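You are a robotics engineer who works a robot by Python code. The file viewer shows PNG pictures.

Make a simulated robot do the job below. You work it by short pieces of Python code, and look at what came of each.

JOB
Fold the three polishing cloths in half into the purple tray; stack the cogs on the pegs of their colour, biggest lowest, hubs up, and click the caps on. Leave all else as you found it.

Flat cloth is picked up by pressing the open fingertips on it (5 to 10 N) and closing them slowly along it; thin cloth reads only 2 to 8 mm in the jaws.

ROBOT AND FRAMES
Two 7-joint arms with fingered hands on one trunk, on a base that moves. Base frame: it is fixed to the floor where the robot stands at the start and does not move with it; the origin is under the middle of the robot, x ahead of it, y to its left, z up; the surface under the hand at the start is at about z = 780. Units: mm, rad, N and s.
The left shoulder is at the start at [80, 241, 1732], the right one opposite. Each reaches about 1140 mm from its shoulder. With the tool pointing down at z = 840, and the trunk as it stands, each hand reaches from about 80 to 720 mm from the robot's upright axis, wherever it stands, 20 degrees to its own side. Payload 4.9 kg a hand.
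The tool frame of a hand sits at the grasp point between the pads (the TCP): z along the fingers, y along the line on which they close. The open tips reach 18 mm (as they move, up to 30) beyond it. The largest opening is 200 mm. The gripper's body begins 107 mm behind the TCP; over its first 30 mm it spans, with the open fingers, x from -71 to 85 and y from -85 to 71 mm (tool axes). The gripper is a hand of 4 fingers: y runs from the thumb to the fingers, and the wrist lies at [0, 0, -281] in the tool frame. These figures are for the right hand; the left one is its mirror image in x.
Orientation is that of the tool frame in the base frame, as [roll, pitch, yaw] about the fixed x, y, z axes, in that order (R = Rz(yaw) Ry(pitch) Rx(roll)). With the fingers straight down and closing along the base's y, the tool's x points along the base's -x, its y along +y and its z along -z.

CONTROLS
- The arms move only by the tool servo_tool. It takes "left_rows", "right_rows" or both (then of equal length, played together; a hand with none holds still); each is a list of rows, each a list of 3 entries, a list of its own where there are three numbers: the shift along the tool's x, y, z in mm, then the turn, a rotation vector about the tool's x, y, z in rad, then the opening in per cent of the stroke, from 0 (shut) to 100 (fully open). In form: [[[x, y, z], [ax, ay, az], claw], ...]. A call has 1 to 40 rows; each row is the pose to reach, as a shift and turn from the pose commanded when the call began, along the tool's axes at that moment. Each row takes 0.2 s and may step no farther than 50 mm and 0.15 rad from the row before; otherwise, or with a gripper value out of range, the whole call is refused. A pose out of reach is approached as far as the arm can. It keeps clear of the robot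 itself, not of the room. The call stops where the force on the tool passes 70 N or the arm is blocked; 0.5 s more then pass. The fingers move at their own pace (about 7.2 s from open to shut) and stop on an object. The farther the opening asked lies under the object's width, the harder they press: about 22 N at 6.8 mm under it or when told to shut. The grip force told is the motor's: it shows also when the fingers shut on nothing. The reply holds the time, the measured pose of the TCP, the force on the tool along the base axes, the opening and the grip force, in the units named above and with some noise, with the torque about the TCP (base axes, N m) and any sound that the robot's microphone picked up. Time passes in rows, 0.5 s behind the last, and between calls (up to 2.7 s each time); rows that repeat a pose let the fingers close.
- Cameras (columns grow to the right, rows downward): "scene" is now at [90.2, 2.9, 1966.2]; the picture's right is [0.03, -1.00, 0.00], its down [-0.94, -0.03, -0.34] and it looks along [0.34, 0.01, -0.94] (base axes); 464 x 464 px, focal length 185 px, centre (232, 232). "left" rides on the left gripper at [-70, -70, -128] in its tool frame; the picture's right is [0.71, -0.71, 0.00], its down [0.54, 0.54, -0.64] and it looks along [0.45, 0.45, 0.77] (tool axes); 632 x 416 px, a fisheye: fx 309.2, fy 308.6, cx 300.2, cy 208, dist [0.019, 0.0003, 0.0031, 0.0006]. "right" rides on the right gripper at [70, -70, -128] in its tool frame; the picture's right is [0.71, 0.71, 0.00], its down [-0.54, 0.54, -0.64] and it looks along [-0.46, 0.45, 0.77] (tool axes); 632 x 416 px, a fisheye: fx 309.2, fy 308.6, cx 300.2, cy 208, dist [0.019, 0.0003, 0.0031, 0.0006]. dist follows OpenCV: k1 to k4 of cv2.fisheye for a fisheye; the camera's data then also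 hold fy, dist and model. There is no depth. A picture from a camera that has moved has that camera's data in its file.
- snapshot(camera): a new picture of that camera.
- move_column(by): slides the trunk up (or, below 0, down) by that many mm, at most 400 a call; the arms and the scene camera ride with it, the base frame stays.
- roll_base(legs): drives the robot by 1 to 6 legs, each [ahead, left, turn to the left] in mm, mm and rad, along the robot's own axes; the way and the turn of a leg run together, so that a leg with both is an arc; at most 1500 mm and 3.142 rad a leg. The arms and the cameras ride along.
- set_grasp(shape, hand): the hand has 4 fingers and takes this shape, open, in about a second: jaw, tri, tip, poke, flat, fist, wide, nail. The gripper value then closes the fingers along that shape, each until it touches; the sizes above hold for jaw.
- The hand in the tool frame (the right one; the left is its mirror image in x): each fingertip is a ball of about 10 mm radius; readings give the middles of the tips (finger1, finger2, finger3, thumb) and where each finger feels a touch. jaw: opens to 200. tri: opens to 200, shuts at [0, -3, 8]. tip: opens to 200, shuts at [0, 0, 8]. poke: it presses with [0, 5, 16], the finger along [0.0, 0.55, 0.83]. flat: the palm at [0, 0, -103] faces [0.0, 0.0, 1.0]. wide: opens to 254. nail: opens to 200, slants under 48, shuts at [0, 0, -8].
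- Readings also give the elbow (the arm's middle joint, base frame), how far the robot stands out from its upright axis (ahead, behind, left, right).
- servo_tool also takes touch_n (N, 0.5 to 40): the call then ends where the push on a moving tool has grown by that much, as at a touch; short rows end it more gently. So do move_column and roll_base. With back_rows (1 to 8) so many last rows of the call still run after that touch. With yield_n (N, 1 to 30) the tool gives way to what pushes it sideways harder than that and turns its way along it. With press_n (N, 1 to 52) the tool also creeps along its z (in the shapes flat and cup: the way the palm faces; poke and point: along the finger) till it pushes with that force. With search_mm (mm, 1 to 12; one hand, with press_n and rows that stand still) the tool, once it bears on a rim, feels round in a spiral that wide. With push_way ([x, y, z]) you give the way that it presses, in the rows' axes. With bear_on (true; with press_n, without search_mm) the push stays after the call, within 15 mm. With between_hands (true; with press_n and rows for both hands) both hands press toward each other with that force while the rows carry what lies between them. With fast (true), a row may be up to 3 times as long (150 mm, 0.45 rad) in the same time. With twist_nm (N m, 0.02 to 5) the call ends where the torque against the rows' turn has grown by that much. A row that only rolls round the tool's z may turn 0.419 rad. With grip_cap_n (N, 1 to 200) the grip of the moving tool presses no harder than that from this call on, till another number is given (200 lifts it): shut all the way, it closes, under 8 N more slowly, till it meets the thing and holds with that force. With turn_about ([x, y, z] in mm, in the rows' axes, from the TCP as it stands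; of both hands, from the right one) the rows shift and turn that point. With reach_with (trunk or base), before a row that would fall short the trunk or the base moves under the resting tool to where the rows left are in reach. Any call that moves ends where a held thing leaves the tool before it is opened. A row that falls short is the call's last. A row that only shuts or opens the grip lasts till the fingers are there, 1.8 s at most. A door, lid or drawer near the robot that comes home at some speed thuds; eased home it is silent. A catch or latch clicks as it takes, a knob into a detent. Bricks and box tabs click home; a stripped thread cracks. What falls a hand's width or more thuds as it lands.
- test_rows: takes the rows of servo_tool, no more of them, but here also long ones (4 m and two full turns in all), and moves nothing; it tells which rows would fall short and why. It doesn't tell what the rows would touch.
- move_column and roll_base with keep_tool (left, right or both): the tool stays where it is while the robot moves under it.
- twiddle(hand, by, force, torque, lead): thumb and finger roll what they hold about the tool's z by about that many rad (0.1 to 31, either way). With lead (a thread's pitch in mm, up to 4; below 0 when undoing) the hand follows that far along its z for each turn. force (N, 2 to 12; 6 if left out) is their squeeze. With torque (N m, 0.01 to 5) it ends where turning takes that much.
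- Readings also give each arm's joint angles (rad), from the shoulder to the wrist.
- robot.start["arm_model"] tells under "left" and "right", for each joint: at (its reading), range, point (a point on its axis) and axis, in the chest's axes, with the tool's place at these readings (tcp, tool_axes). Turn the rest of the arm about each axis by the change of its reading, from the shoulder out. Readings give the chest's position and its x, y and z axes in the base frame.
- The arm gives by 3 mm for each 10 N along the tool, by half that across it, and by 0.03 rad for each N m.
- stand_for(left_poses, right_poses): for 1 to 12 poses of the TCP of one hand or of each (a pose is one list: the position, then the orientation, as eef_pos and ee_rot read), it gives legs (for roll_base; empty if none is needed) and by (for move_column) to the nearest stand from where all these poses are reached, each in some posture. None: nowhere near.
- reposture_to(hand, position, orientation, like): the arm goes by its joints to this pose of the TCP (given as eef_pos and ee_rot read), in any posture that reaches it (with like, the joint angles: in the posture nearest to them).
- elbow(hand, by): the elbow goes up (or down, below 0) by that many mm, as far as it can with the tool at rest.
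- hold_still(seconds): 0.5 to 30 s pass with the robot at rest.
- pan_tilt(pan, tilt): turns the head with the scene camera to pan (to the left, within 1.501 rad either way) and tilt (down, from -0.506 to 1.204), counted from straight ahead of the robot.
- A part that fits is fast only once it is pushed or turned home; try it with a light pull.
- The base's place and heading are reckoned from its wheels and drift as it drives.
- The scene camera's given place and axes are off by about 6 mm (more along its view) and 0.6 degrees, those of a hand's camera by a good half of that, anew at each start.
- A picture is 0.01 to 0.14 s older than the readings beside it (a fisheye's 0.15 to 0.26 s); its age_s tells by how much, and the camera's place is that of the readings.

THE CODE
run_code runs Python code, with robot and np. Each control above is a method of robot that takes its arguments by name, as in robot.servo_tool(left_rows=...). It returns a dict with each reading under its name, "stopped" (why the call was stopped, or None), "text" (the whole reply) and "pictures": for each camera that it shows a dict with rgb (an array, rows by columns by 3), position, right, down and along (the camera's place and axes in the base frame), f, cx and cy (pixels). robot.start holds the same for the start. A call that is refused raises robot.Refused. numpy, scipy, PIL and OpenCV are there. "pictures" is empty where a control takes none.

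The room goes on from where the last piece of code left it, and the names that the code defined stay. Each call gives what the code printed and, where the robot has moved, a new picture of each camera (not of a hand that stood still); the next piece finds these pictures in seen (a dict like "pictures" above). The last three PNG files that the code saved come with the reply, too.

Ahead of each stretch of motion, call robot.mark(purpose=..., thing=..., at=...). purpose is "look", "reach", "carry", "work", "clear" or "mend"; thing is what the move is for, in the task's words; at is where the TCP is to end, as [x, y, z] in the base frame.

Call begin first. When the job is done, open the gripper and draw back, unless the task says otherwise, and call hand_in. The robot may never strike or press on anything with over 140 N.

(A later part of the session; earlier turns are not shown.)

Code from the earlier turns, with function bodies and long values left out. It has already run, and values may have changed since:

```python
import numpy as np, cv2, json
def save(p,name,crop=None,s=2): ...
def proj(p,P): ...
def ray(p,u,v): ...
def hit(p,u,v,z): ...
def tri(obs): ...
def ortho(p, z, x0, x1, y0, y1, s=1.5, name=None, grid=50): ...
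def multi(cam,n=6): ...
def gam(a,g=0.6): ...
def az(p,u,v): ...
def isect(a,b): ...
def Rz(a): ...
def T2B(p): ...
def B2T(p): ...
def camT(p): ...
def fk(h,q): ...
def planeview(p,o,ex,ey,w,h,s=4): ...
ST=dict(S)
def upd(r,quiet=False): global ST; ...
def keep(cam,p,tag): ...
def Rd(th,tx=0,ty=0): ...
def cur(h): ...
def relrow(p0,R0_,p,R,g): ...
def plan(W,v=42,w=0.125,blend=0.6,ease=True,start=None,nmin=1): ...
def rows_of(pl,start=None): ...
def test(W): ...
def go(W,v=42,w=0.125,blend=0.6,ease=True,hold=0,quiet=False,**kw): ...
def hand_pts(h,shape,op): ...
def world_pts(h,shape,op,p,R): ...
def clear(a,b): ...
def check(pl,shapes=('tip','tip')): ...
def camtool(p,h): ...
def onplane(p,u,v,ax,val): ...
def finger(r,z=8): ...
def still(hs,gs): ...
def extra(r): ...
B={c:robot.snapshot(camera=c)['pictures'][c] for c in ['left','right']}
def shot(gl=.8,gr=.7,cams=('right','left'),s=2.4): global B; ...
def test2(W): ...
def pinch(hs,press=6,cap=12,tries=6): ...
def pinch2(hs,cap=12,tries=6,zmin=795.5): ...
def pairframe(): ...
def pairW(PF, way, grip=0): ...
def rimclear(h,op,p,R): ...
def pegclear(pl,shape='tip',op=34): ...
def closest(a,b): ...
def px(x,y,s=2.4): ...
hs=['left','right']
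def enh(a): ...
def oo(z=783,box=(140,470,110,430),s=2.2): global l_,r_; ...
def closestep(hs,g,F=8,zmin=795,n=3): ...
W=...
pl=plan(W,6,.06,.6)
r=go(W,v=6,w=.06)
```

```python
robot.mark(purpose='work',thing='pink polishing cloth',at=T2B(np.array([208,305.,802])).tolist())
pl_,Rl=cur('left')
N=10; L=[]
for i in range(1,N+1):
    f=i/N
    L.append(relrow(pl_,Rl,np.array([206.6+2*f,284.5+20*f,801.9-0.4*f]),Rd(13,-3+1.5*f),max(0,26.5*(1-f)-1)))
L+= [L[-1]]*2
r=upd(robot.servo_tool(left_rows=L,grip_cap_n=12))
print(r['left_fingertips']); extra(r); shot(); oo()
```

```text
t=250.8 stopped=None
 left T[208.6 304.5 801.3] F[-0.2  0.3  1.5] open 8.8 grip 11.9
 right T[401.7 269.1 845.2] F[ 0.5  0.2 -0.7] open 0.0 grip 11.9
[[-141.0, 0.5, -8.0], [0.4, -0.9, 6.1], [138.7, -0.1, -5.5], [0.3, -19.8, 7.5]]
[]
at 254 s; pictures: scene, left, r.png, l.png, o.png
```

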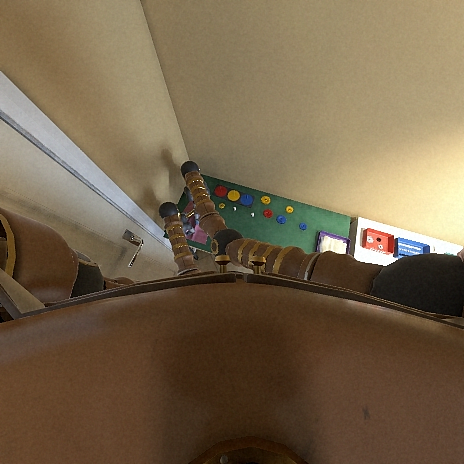

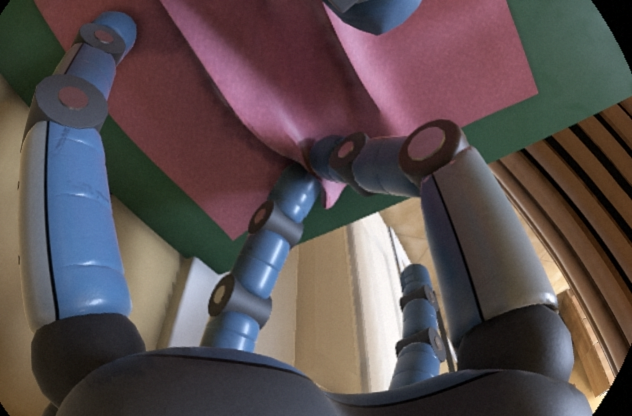

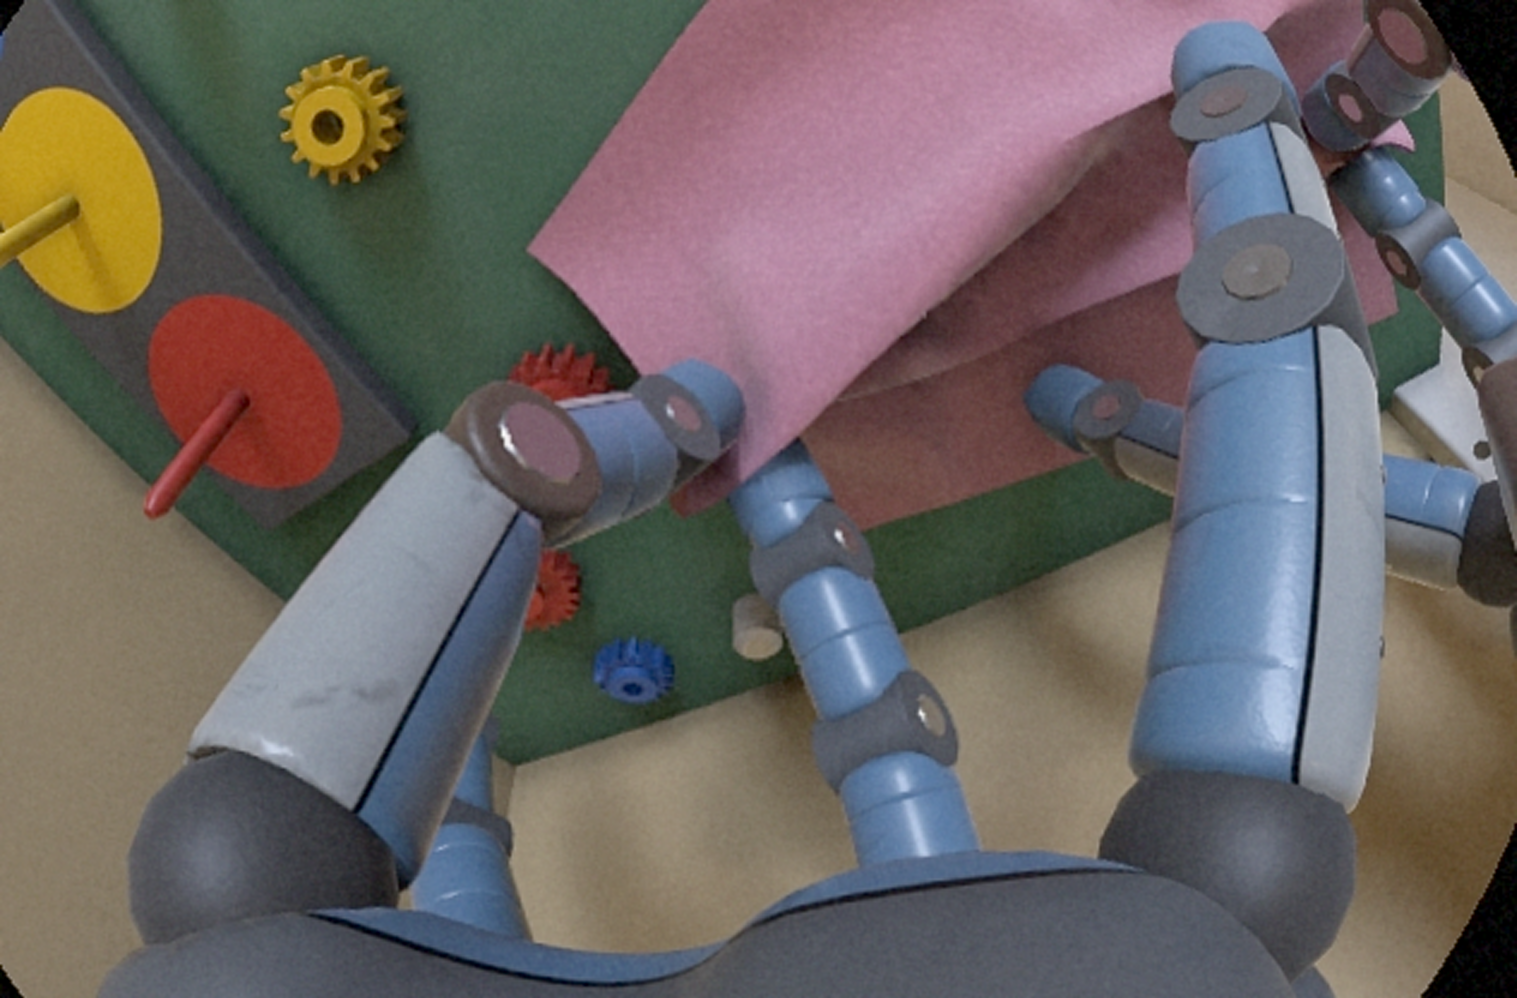

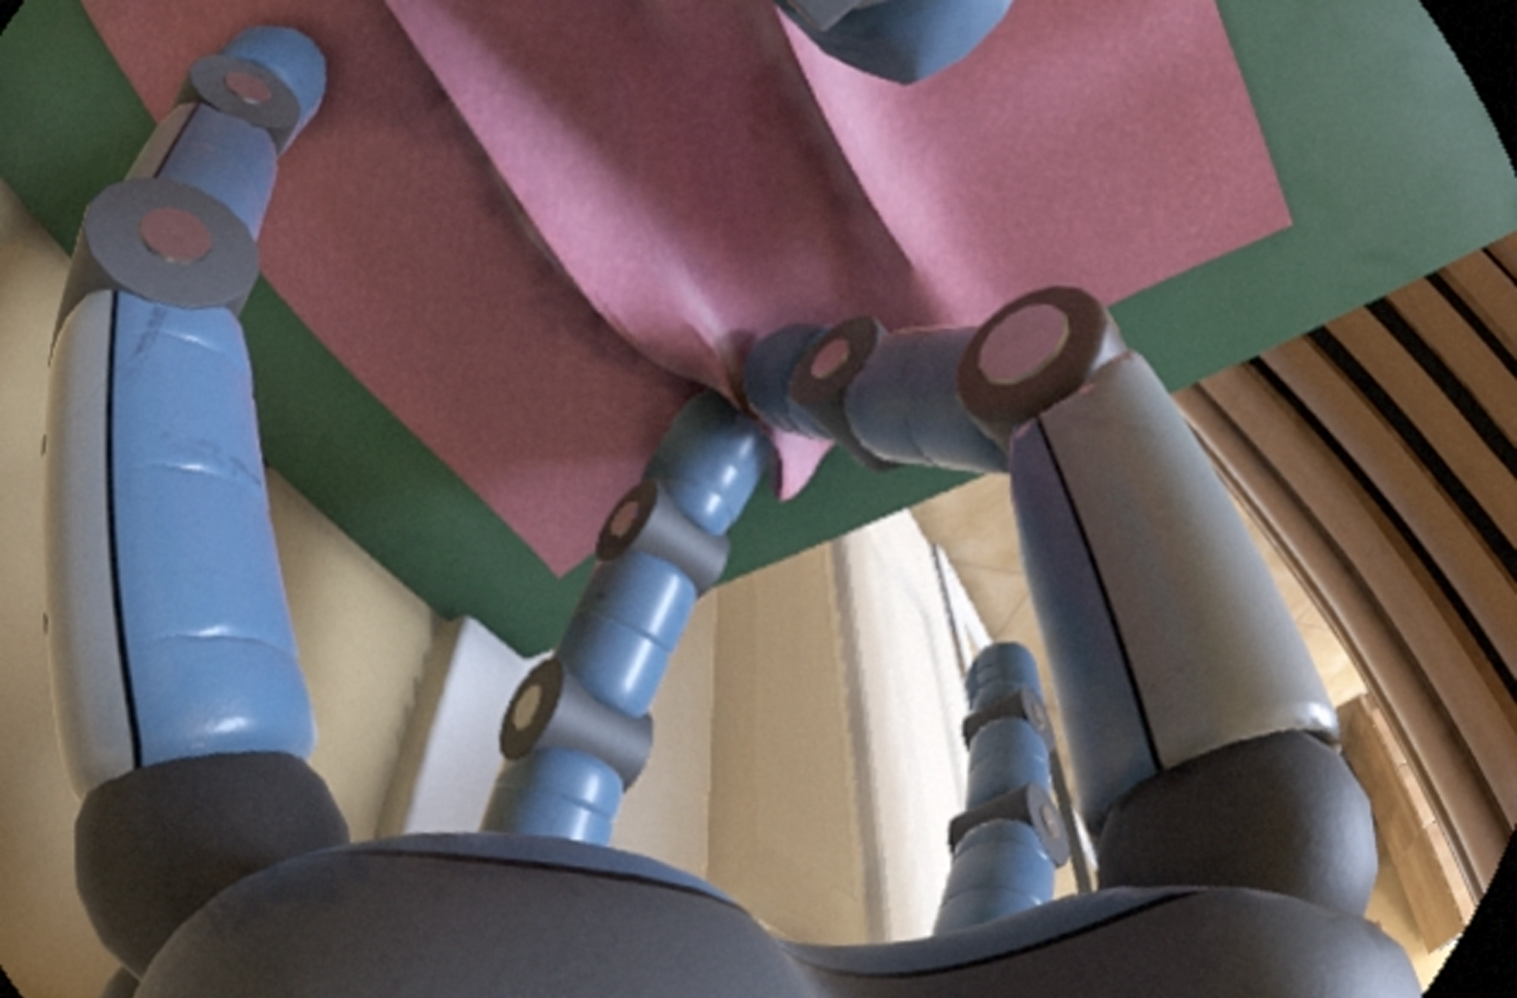

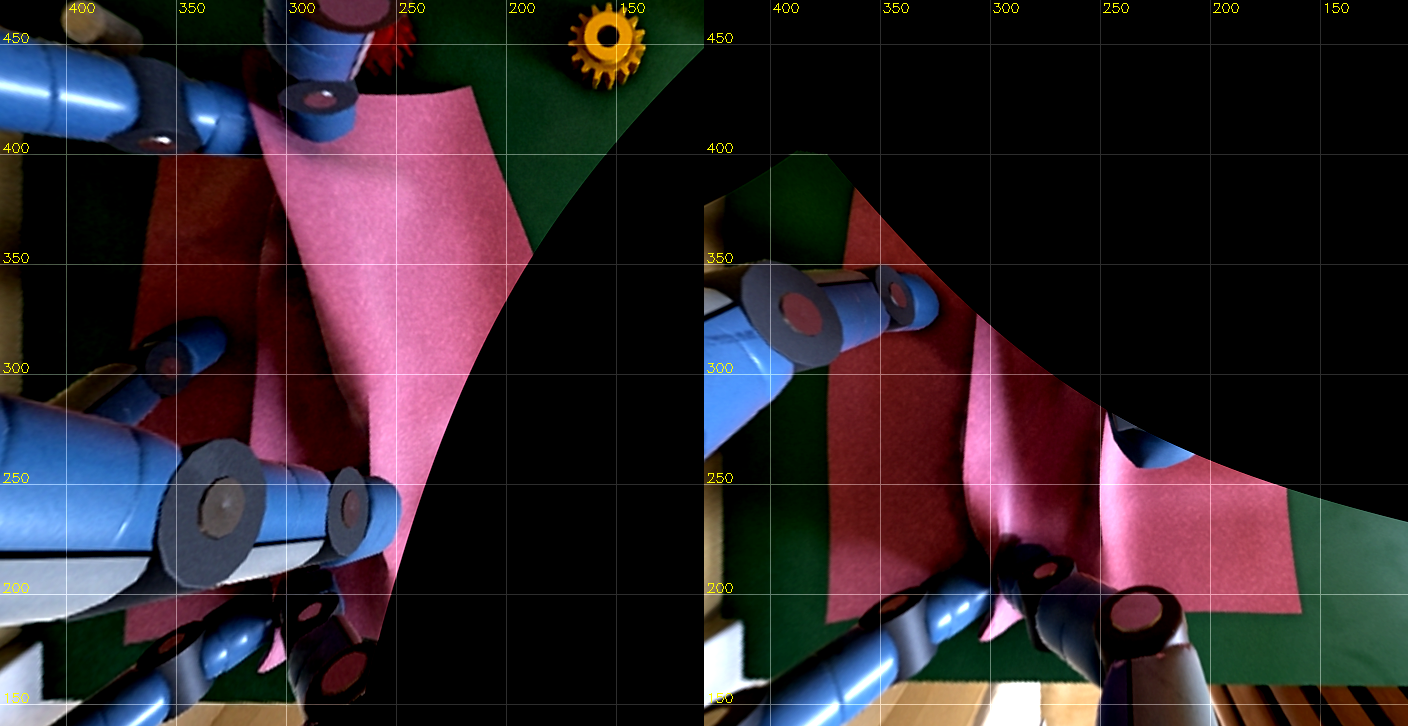

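```python
r_=camT(B['right'])
for n,(x,y,z) in dict(bc=(412,425,793),bfar=(275,525,793),FR=(527,250,782.5),sy=(328,125,798),cap=(760,640,803)).items(): print(n,hit(r_,*px(x,y),z).round(1))
robot.mark(purpose='mend',thing='pink polishing cloth',at=T2B(np.array([398,281.,805])).tolist())
W={'left':[((208,298,806),Rd(13,-4),17.5),((207,290,808),Rd(13,-8),17.5),((207,286,808),Rd(13,-8),17.5),((207,285.5,806.5),Rd(13,-8),17.5)],
   'right':[((400,280,833),Rd(13,-4),0),((398,285,822),Rd(13,-8),0),((398,283,819),Rd(13,-8),10),((397,280,806),Rd(13,-8),10)]}
pl=plan(W,6,.06,.6); print(check(pl)[:,0].round())
# dwell so the right spare fingers lift before the last descent
k=[i for i,x in enumerate(pl['right']) if x[2]>0][0]
for h in pl: pl[h]=pl[h][:k+1]+[pl[h][k]]*2+pl[h][k+1:]
print([(x[0].round(0),x[2]) for x in pl['right']])
r=upd(robot.servo_tool(**rows_of(pl))); print(r['left_fingertips'],r['right_fingertips']); extra(r); shot(); oo(box=(140,470,80,430))
```

```text
bc [493.7 237.  793. ]
bfar [575.2 236.1 793. ]
FR [431.2 216.5 782.5]
sy [444.9 156.  798. ]
cap [447.1 369.3 803. ]
rows 9 min hands/far wall/left wall/table [-11.  75.  38.   1.] [0 0 0 0]
[-11.  -7.  -1.   5.  12.  16.  18.  18.  18.]
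[(array([401., 271., 843.]), 0), (array([401., 275., 838.]), 0), (array([400., 279., 834.]), 0), (array([399., 282., 829.]), 0), (array([398., 284., 823.]), 0), (array([398., 283., 818.]), 10), (array([398., 283., 818.]), 10), (array([398., 283., 818.]), 10), (array([398., 282., 813.]), 10), (array([397., 280., 808.]), 10), (array([397., 280., 806.]), 10)]
t=256.9 stopped=None
 left T[206.7 285.5 806.7] F[-0.3  0.6  0.6] open 35.0 grip 0.0
 right T[396.7 280.  805.8] F[0.8 1.2 1.3] open 20.1 grip 0.1
[[-137.1, 0.3, -5.8], [-0.3, 27.1, 7.9], [144.1, 0.6, -11.9], [-0.4, -28.4, 8.4]] [[145.7, 0.2, -13.4], [0.0, 20.4, 7.9], [-146.7, -0.3, -12.8], [0.6, -20.0, 7.4]]
[]
at 257 s; pictures: scene, right, left, r.png, l.png, o.png
```

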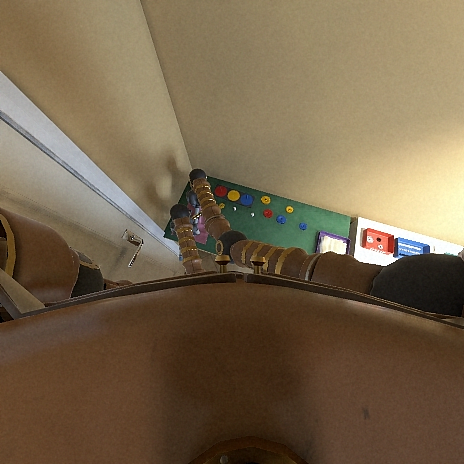

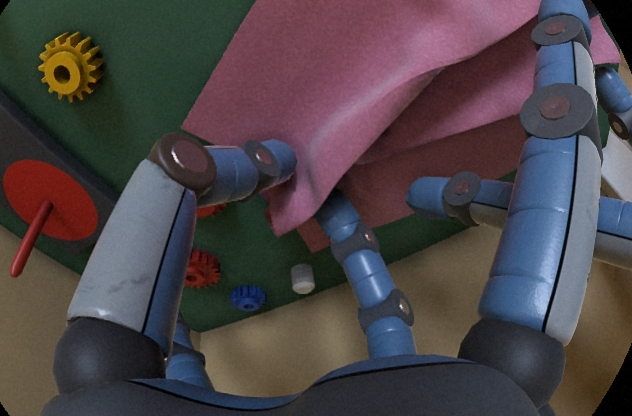

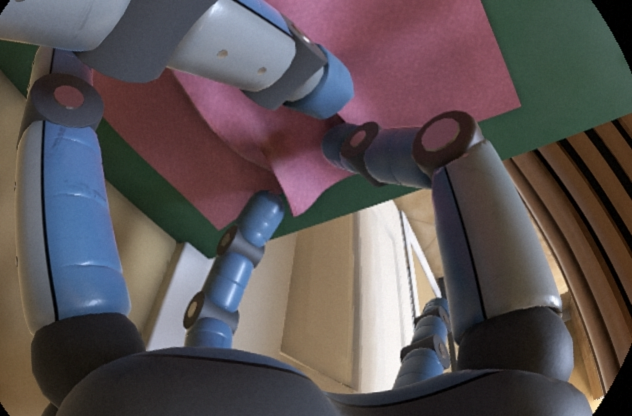

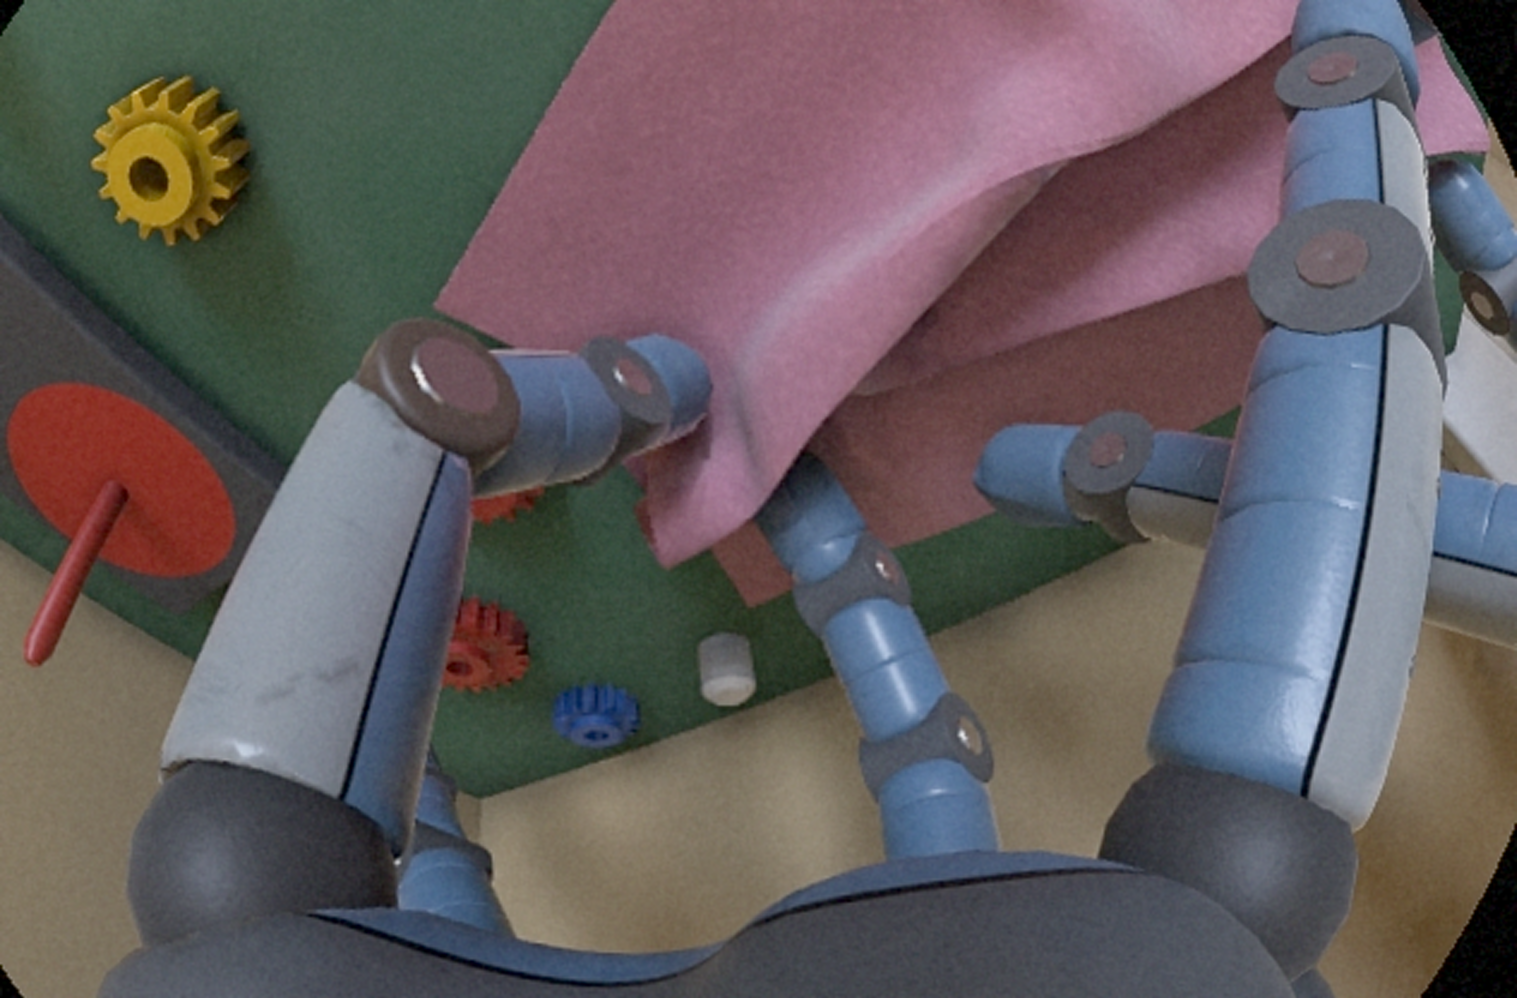

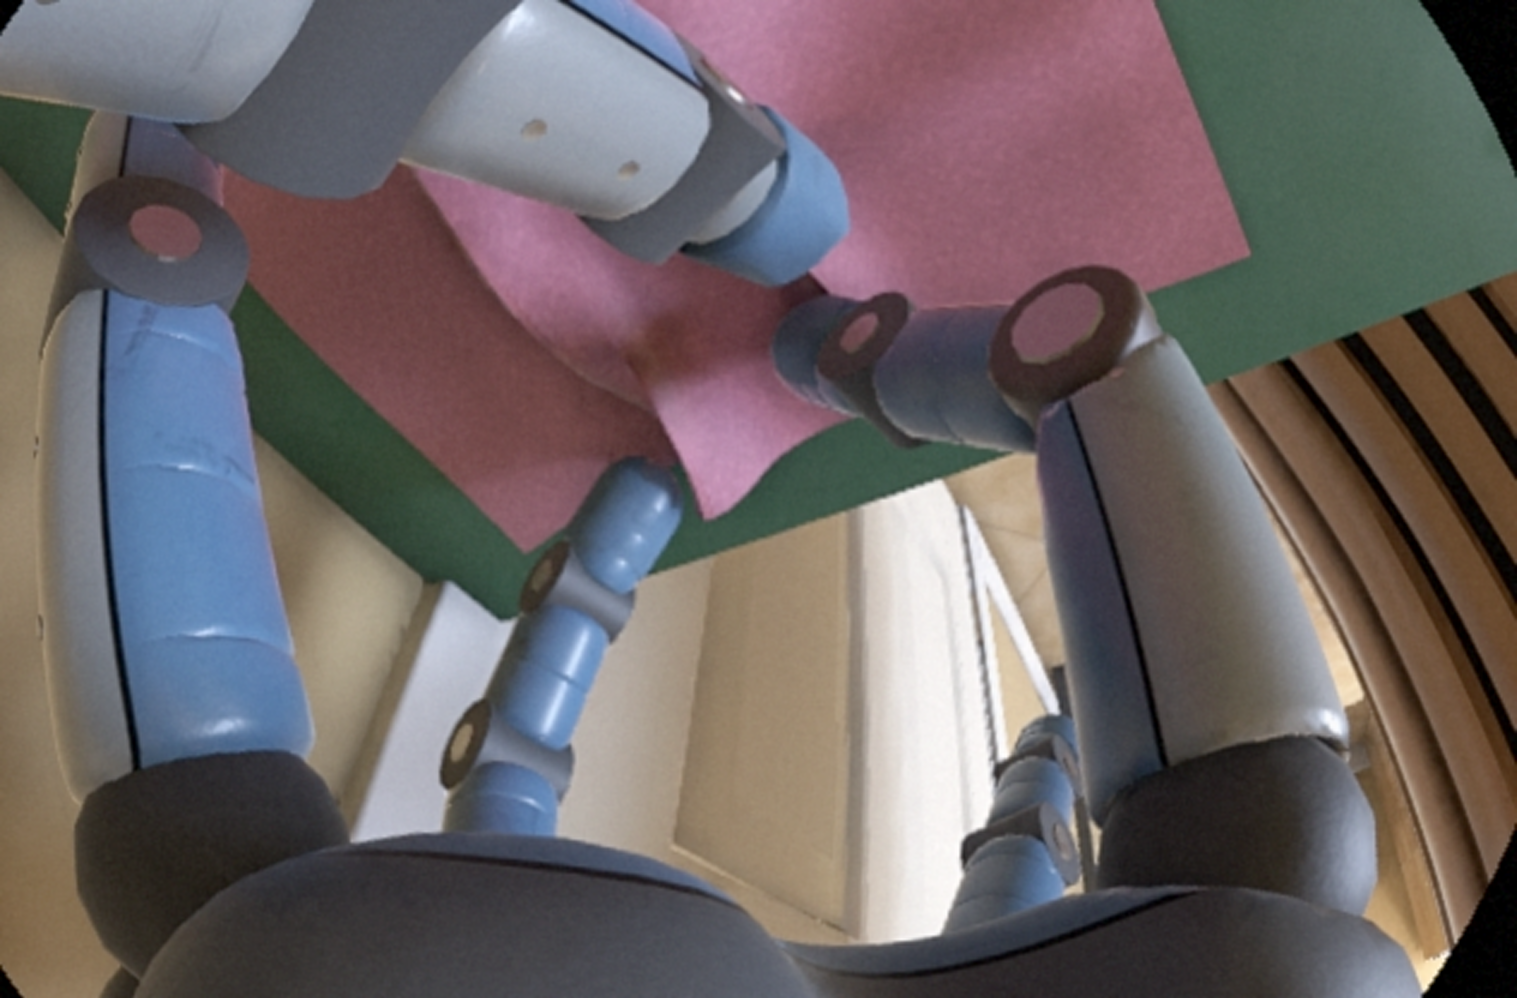

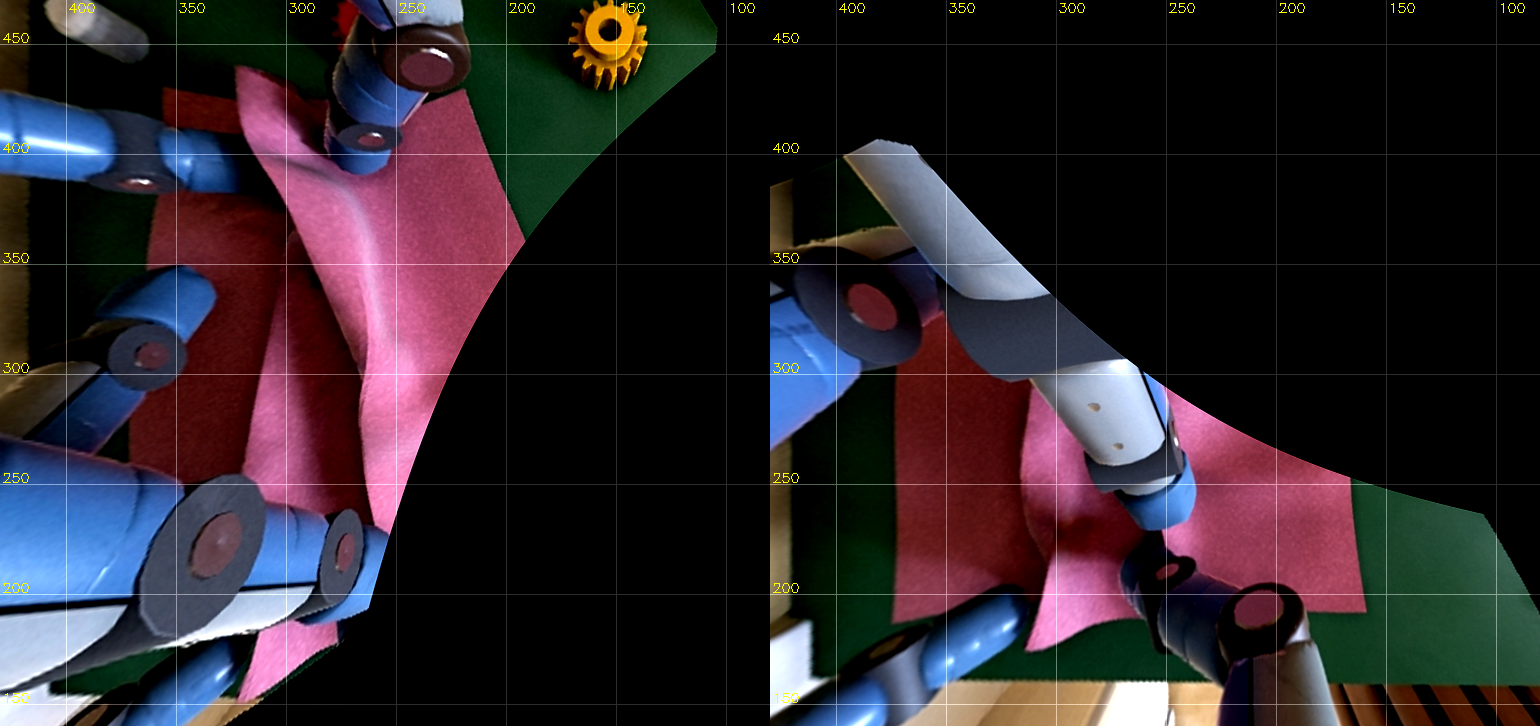

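```python
robot.mark(purpose='mend',thing='pink polishing cloth',at=T2B(np.array([385,189.,808])).tolist())
def thumbpath(h,th_from,moves,R):
    # moves: list of (du,dv,op); returns rows keeping the thumb ball on the table
    p0,R0=cur(h); op0=ST[h+'_opening']
    t0=p0+R@np.array([0,-(10+op0/2),8])
    return [relrow(p0,R0,t0+np.array([du,dv,0])-R@np.array([0,-(10+op/2),8]),R0,op/2) for du,dv,op in moves]
Rw=Rd(13,-8)
mr=[(0,0,20)]*4; ml=[(0,0,35)]*4
N=14
for i in range(1,N+1):
    f=np.interp(i,[0,1,N-1,N],[0,.04,.97,1]); mr.append((-8*f,-114*f,min(68,20+5.4*i)))
    f=np.clip((i-3)/(N-4),0,1); ml.append((0*f,-48*f,min(70,35+5*max(0,i-3))))
kw=dict(left_rows=thumbpath('left',0,ml,Rw),right_rows=thumbpath('right',0,mr,Rw))
# preview clearances
pl={}
for h in hs:
    p0,R0=cur(h); pl[h]=[(p0+R0@np.array(x[0]),R0,x[2]) for x in kw[h+'_rows']]
print(check(pl)[:,0].round(), pegclear(pl,'tip',68), pl['right'][-1][0],pl['left'][-1][0])
r=upd(robot.servo_tool(**kw,press_n=7)); print(r['left_fingertips'],r['right_fingertips']); extra(r); shot(); oo(box=(140,470,80,430))
```

```text
rows 18 min hands/far wall/left wall/table [ 2. 80. 57.  2.] [12  0  0 14]
[18. 18. 18. 18. 16. 14. 10.  8.  6.  4.  3.  2.  2.  3.  4.  6.  7.  9.] 17.630412775609972 [383.37669431 189.06072068 809.1363193 ] [202.81502849 254.38054757 809.13490883]
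t=261.0 stopped=None
 left T[203.7 259.2 806.5] F[ 0.1  5.8 13.5] open 68.3 grip 0.1
 right T[384.2 194.5 805. ] F[ 0.5  8.1 11.4] open 67.3 grip 0.1
[[-145.9, 0.0, -13.3], [0.4, 44.7, 7.9], [145.3, 0.2, -12.4], [0.1, -44.8, 8.8]] [[145.7, 0.2, -13.4], [-0.2, 44.3, 9.0], [-146.7, -0.3, -12.8], [0.0, -43.1, 8.4]]
['right_touch: [-, -, -, [0.4, -45.4, 19.2]]']
at 261 s; pictures: scene, right, left, r.png, l.png, o.png
```

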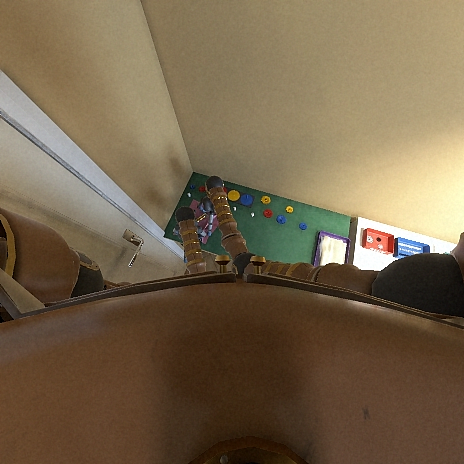

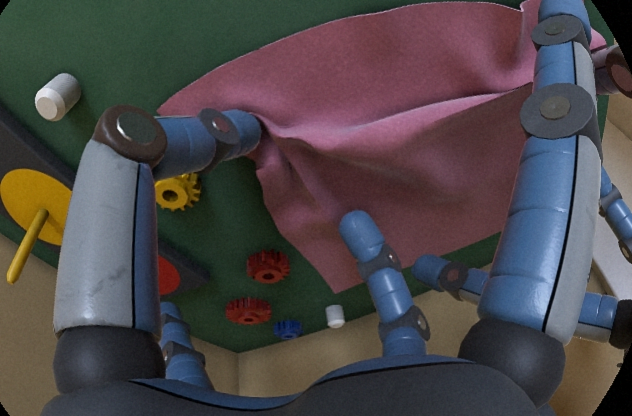

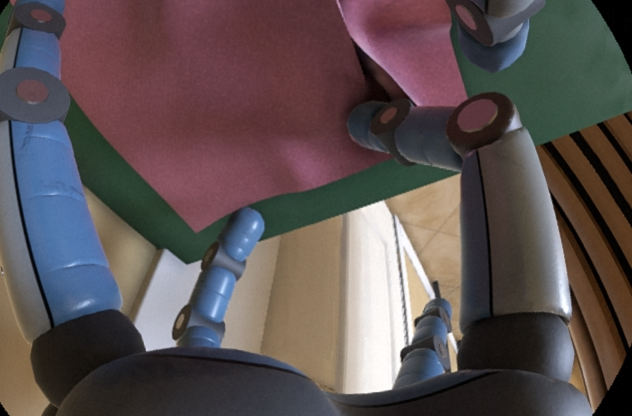

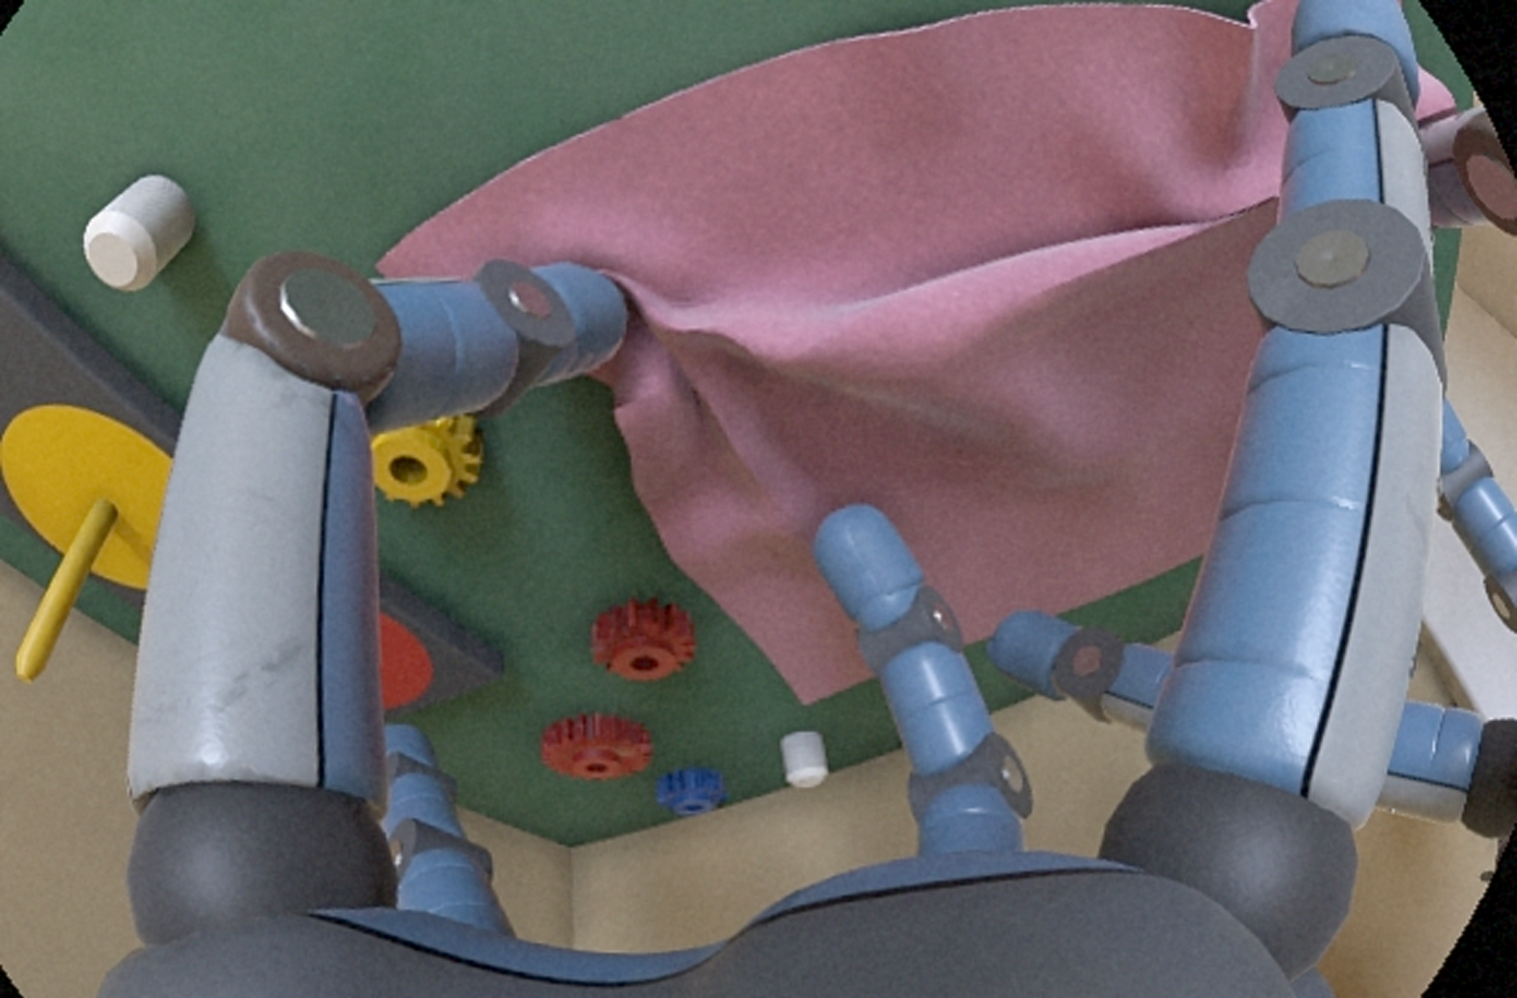

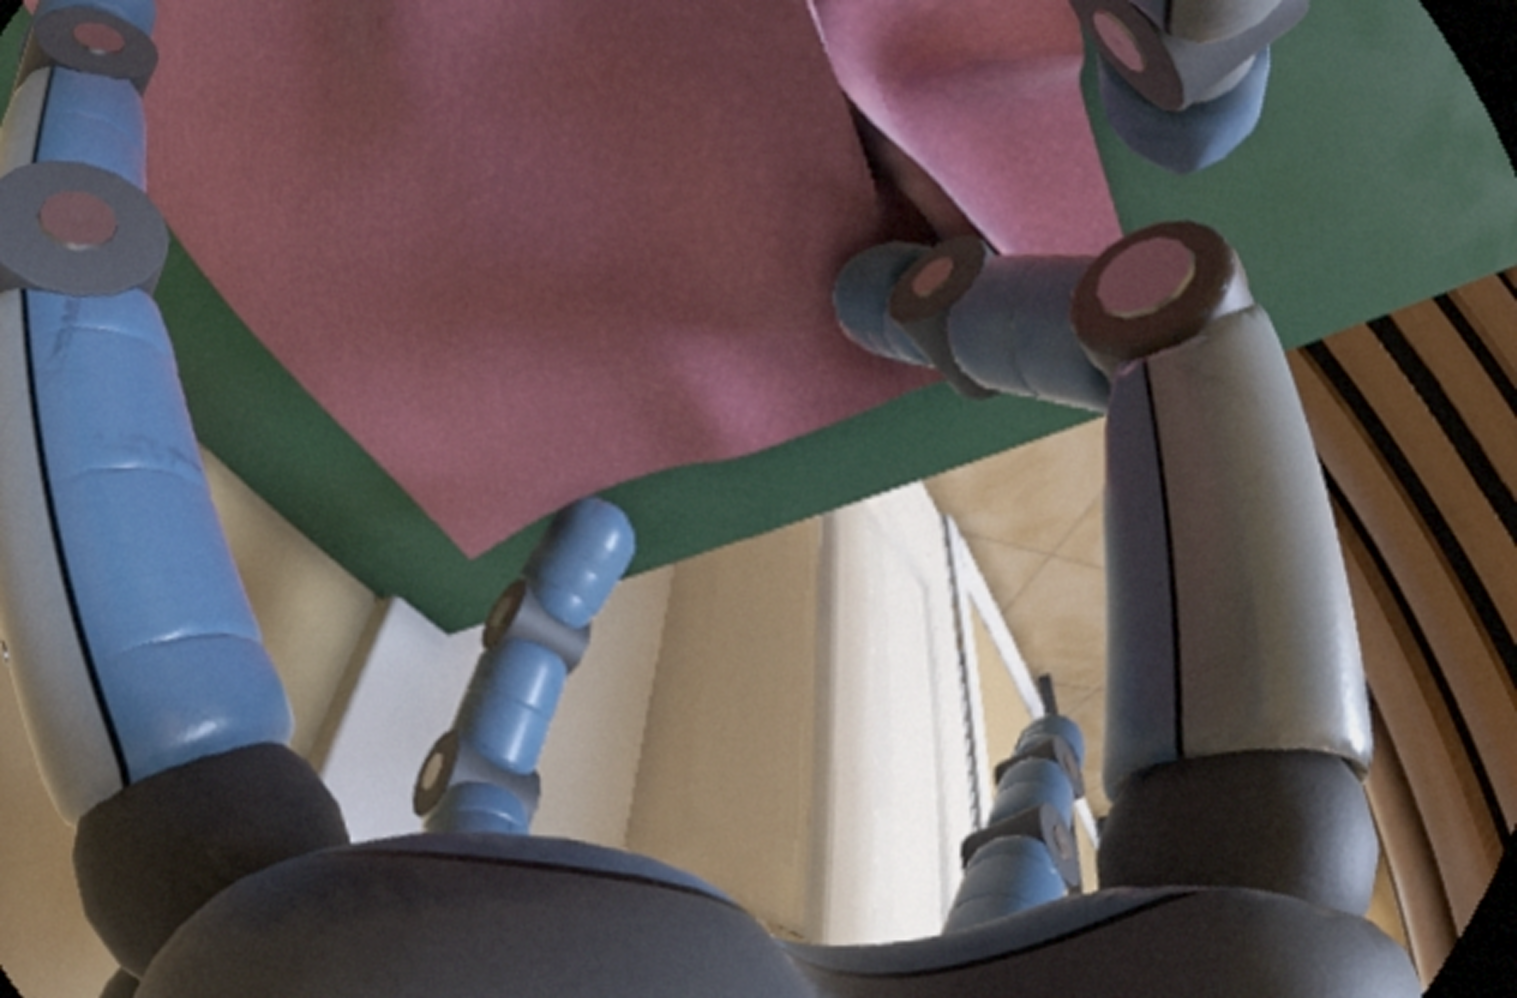

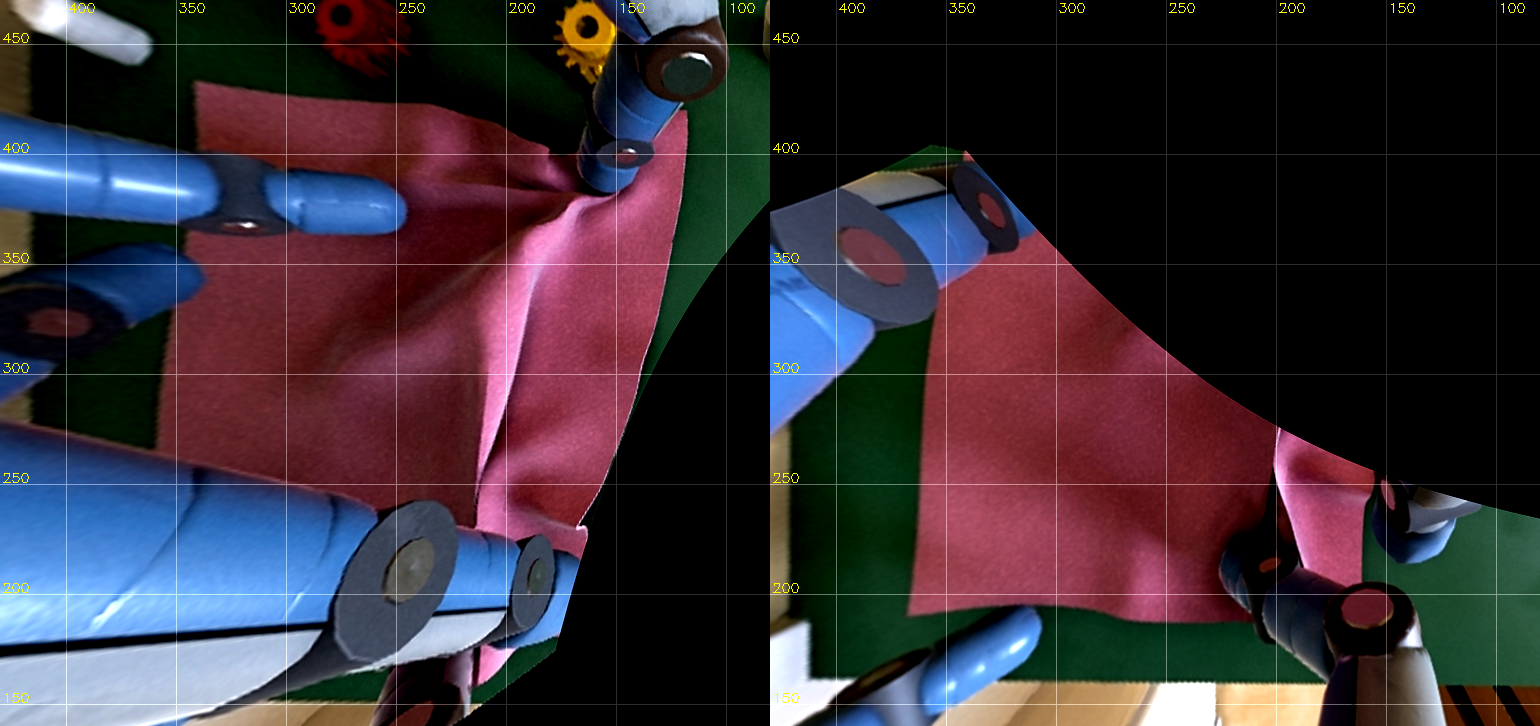

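```python
robot.mark(purpose='mend',thing='pink polishing cloth',at=T2B(np.array([388,223.,806])).tolist())
def tcp_for_thumb(t,op,R): return np.array(t,float)-R@np.array([0,-(10+op/2),8])
pr_,Rr=cur('right'); t0=pr_+Rr@[0,-43.5,8]; print(t0)
zt=793.2
W={'right':[(tcp_for_thumb((t0[0],t0[1]+2,zt+11),64,Rw),Rw,24),(tcp_for_thumb((395,190,zt+12),50,Rw),Rw,24),(tcp_for_thumb((395,192,zt+1.5),48,Rw),Rw,24)]}
r=go(W,v=10,quiet=True)
robot.mark(purpose='work',thing='pink polishing cloth',at=T2B(np.array([388,247.,805])).tolist())
opl=ST['left_opening']; opr=ST['right_opening']
ml=[(0,0,68.5)]*4; mr=[(0,0,48)]*4
for f in(.15,.35,.55,.75,.92,1): ml.append((0,26*f,68.5)); mr.append((0,26*f,48))
r=upd(robot.servo_tool(left_rows=thumbpath('left',0,ml,Rw),right_rows=thumbpath('right',0,mr,Rw),press_n=8))
print(r['left_fingertips'],r['right_fingertips']); extra(r); shot(); oo(box=(140,470,80,430))
```

```text
[393.75607415 153.5985484  791.23529365]
t=265.4 stopped=None
 left T[203.4 280.4 806.5] F[0.6 0.  2.1] open 67.7 grip 0.0
 right T[387.2 244.1 804.6] F[-0.1 -4.5  4.7] open 47.6 grip 0.0
[[-145.9, 0.0, -13.3], [0.7, 44.2, 8.3], [143.5, 0.4, -12.4], [0.4, -42.6, 8.3]] [[142.4, 0.0, -10.2], [0.2, 33.1, 8.1], [-146.1, 0.2, -14.0], [0.4, -33.2, 7.7]]
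[]
at 265 s; pictures: scene, right, left, r.png, l.png, o.png
```

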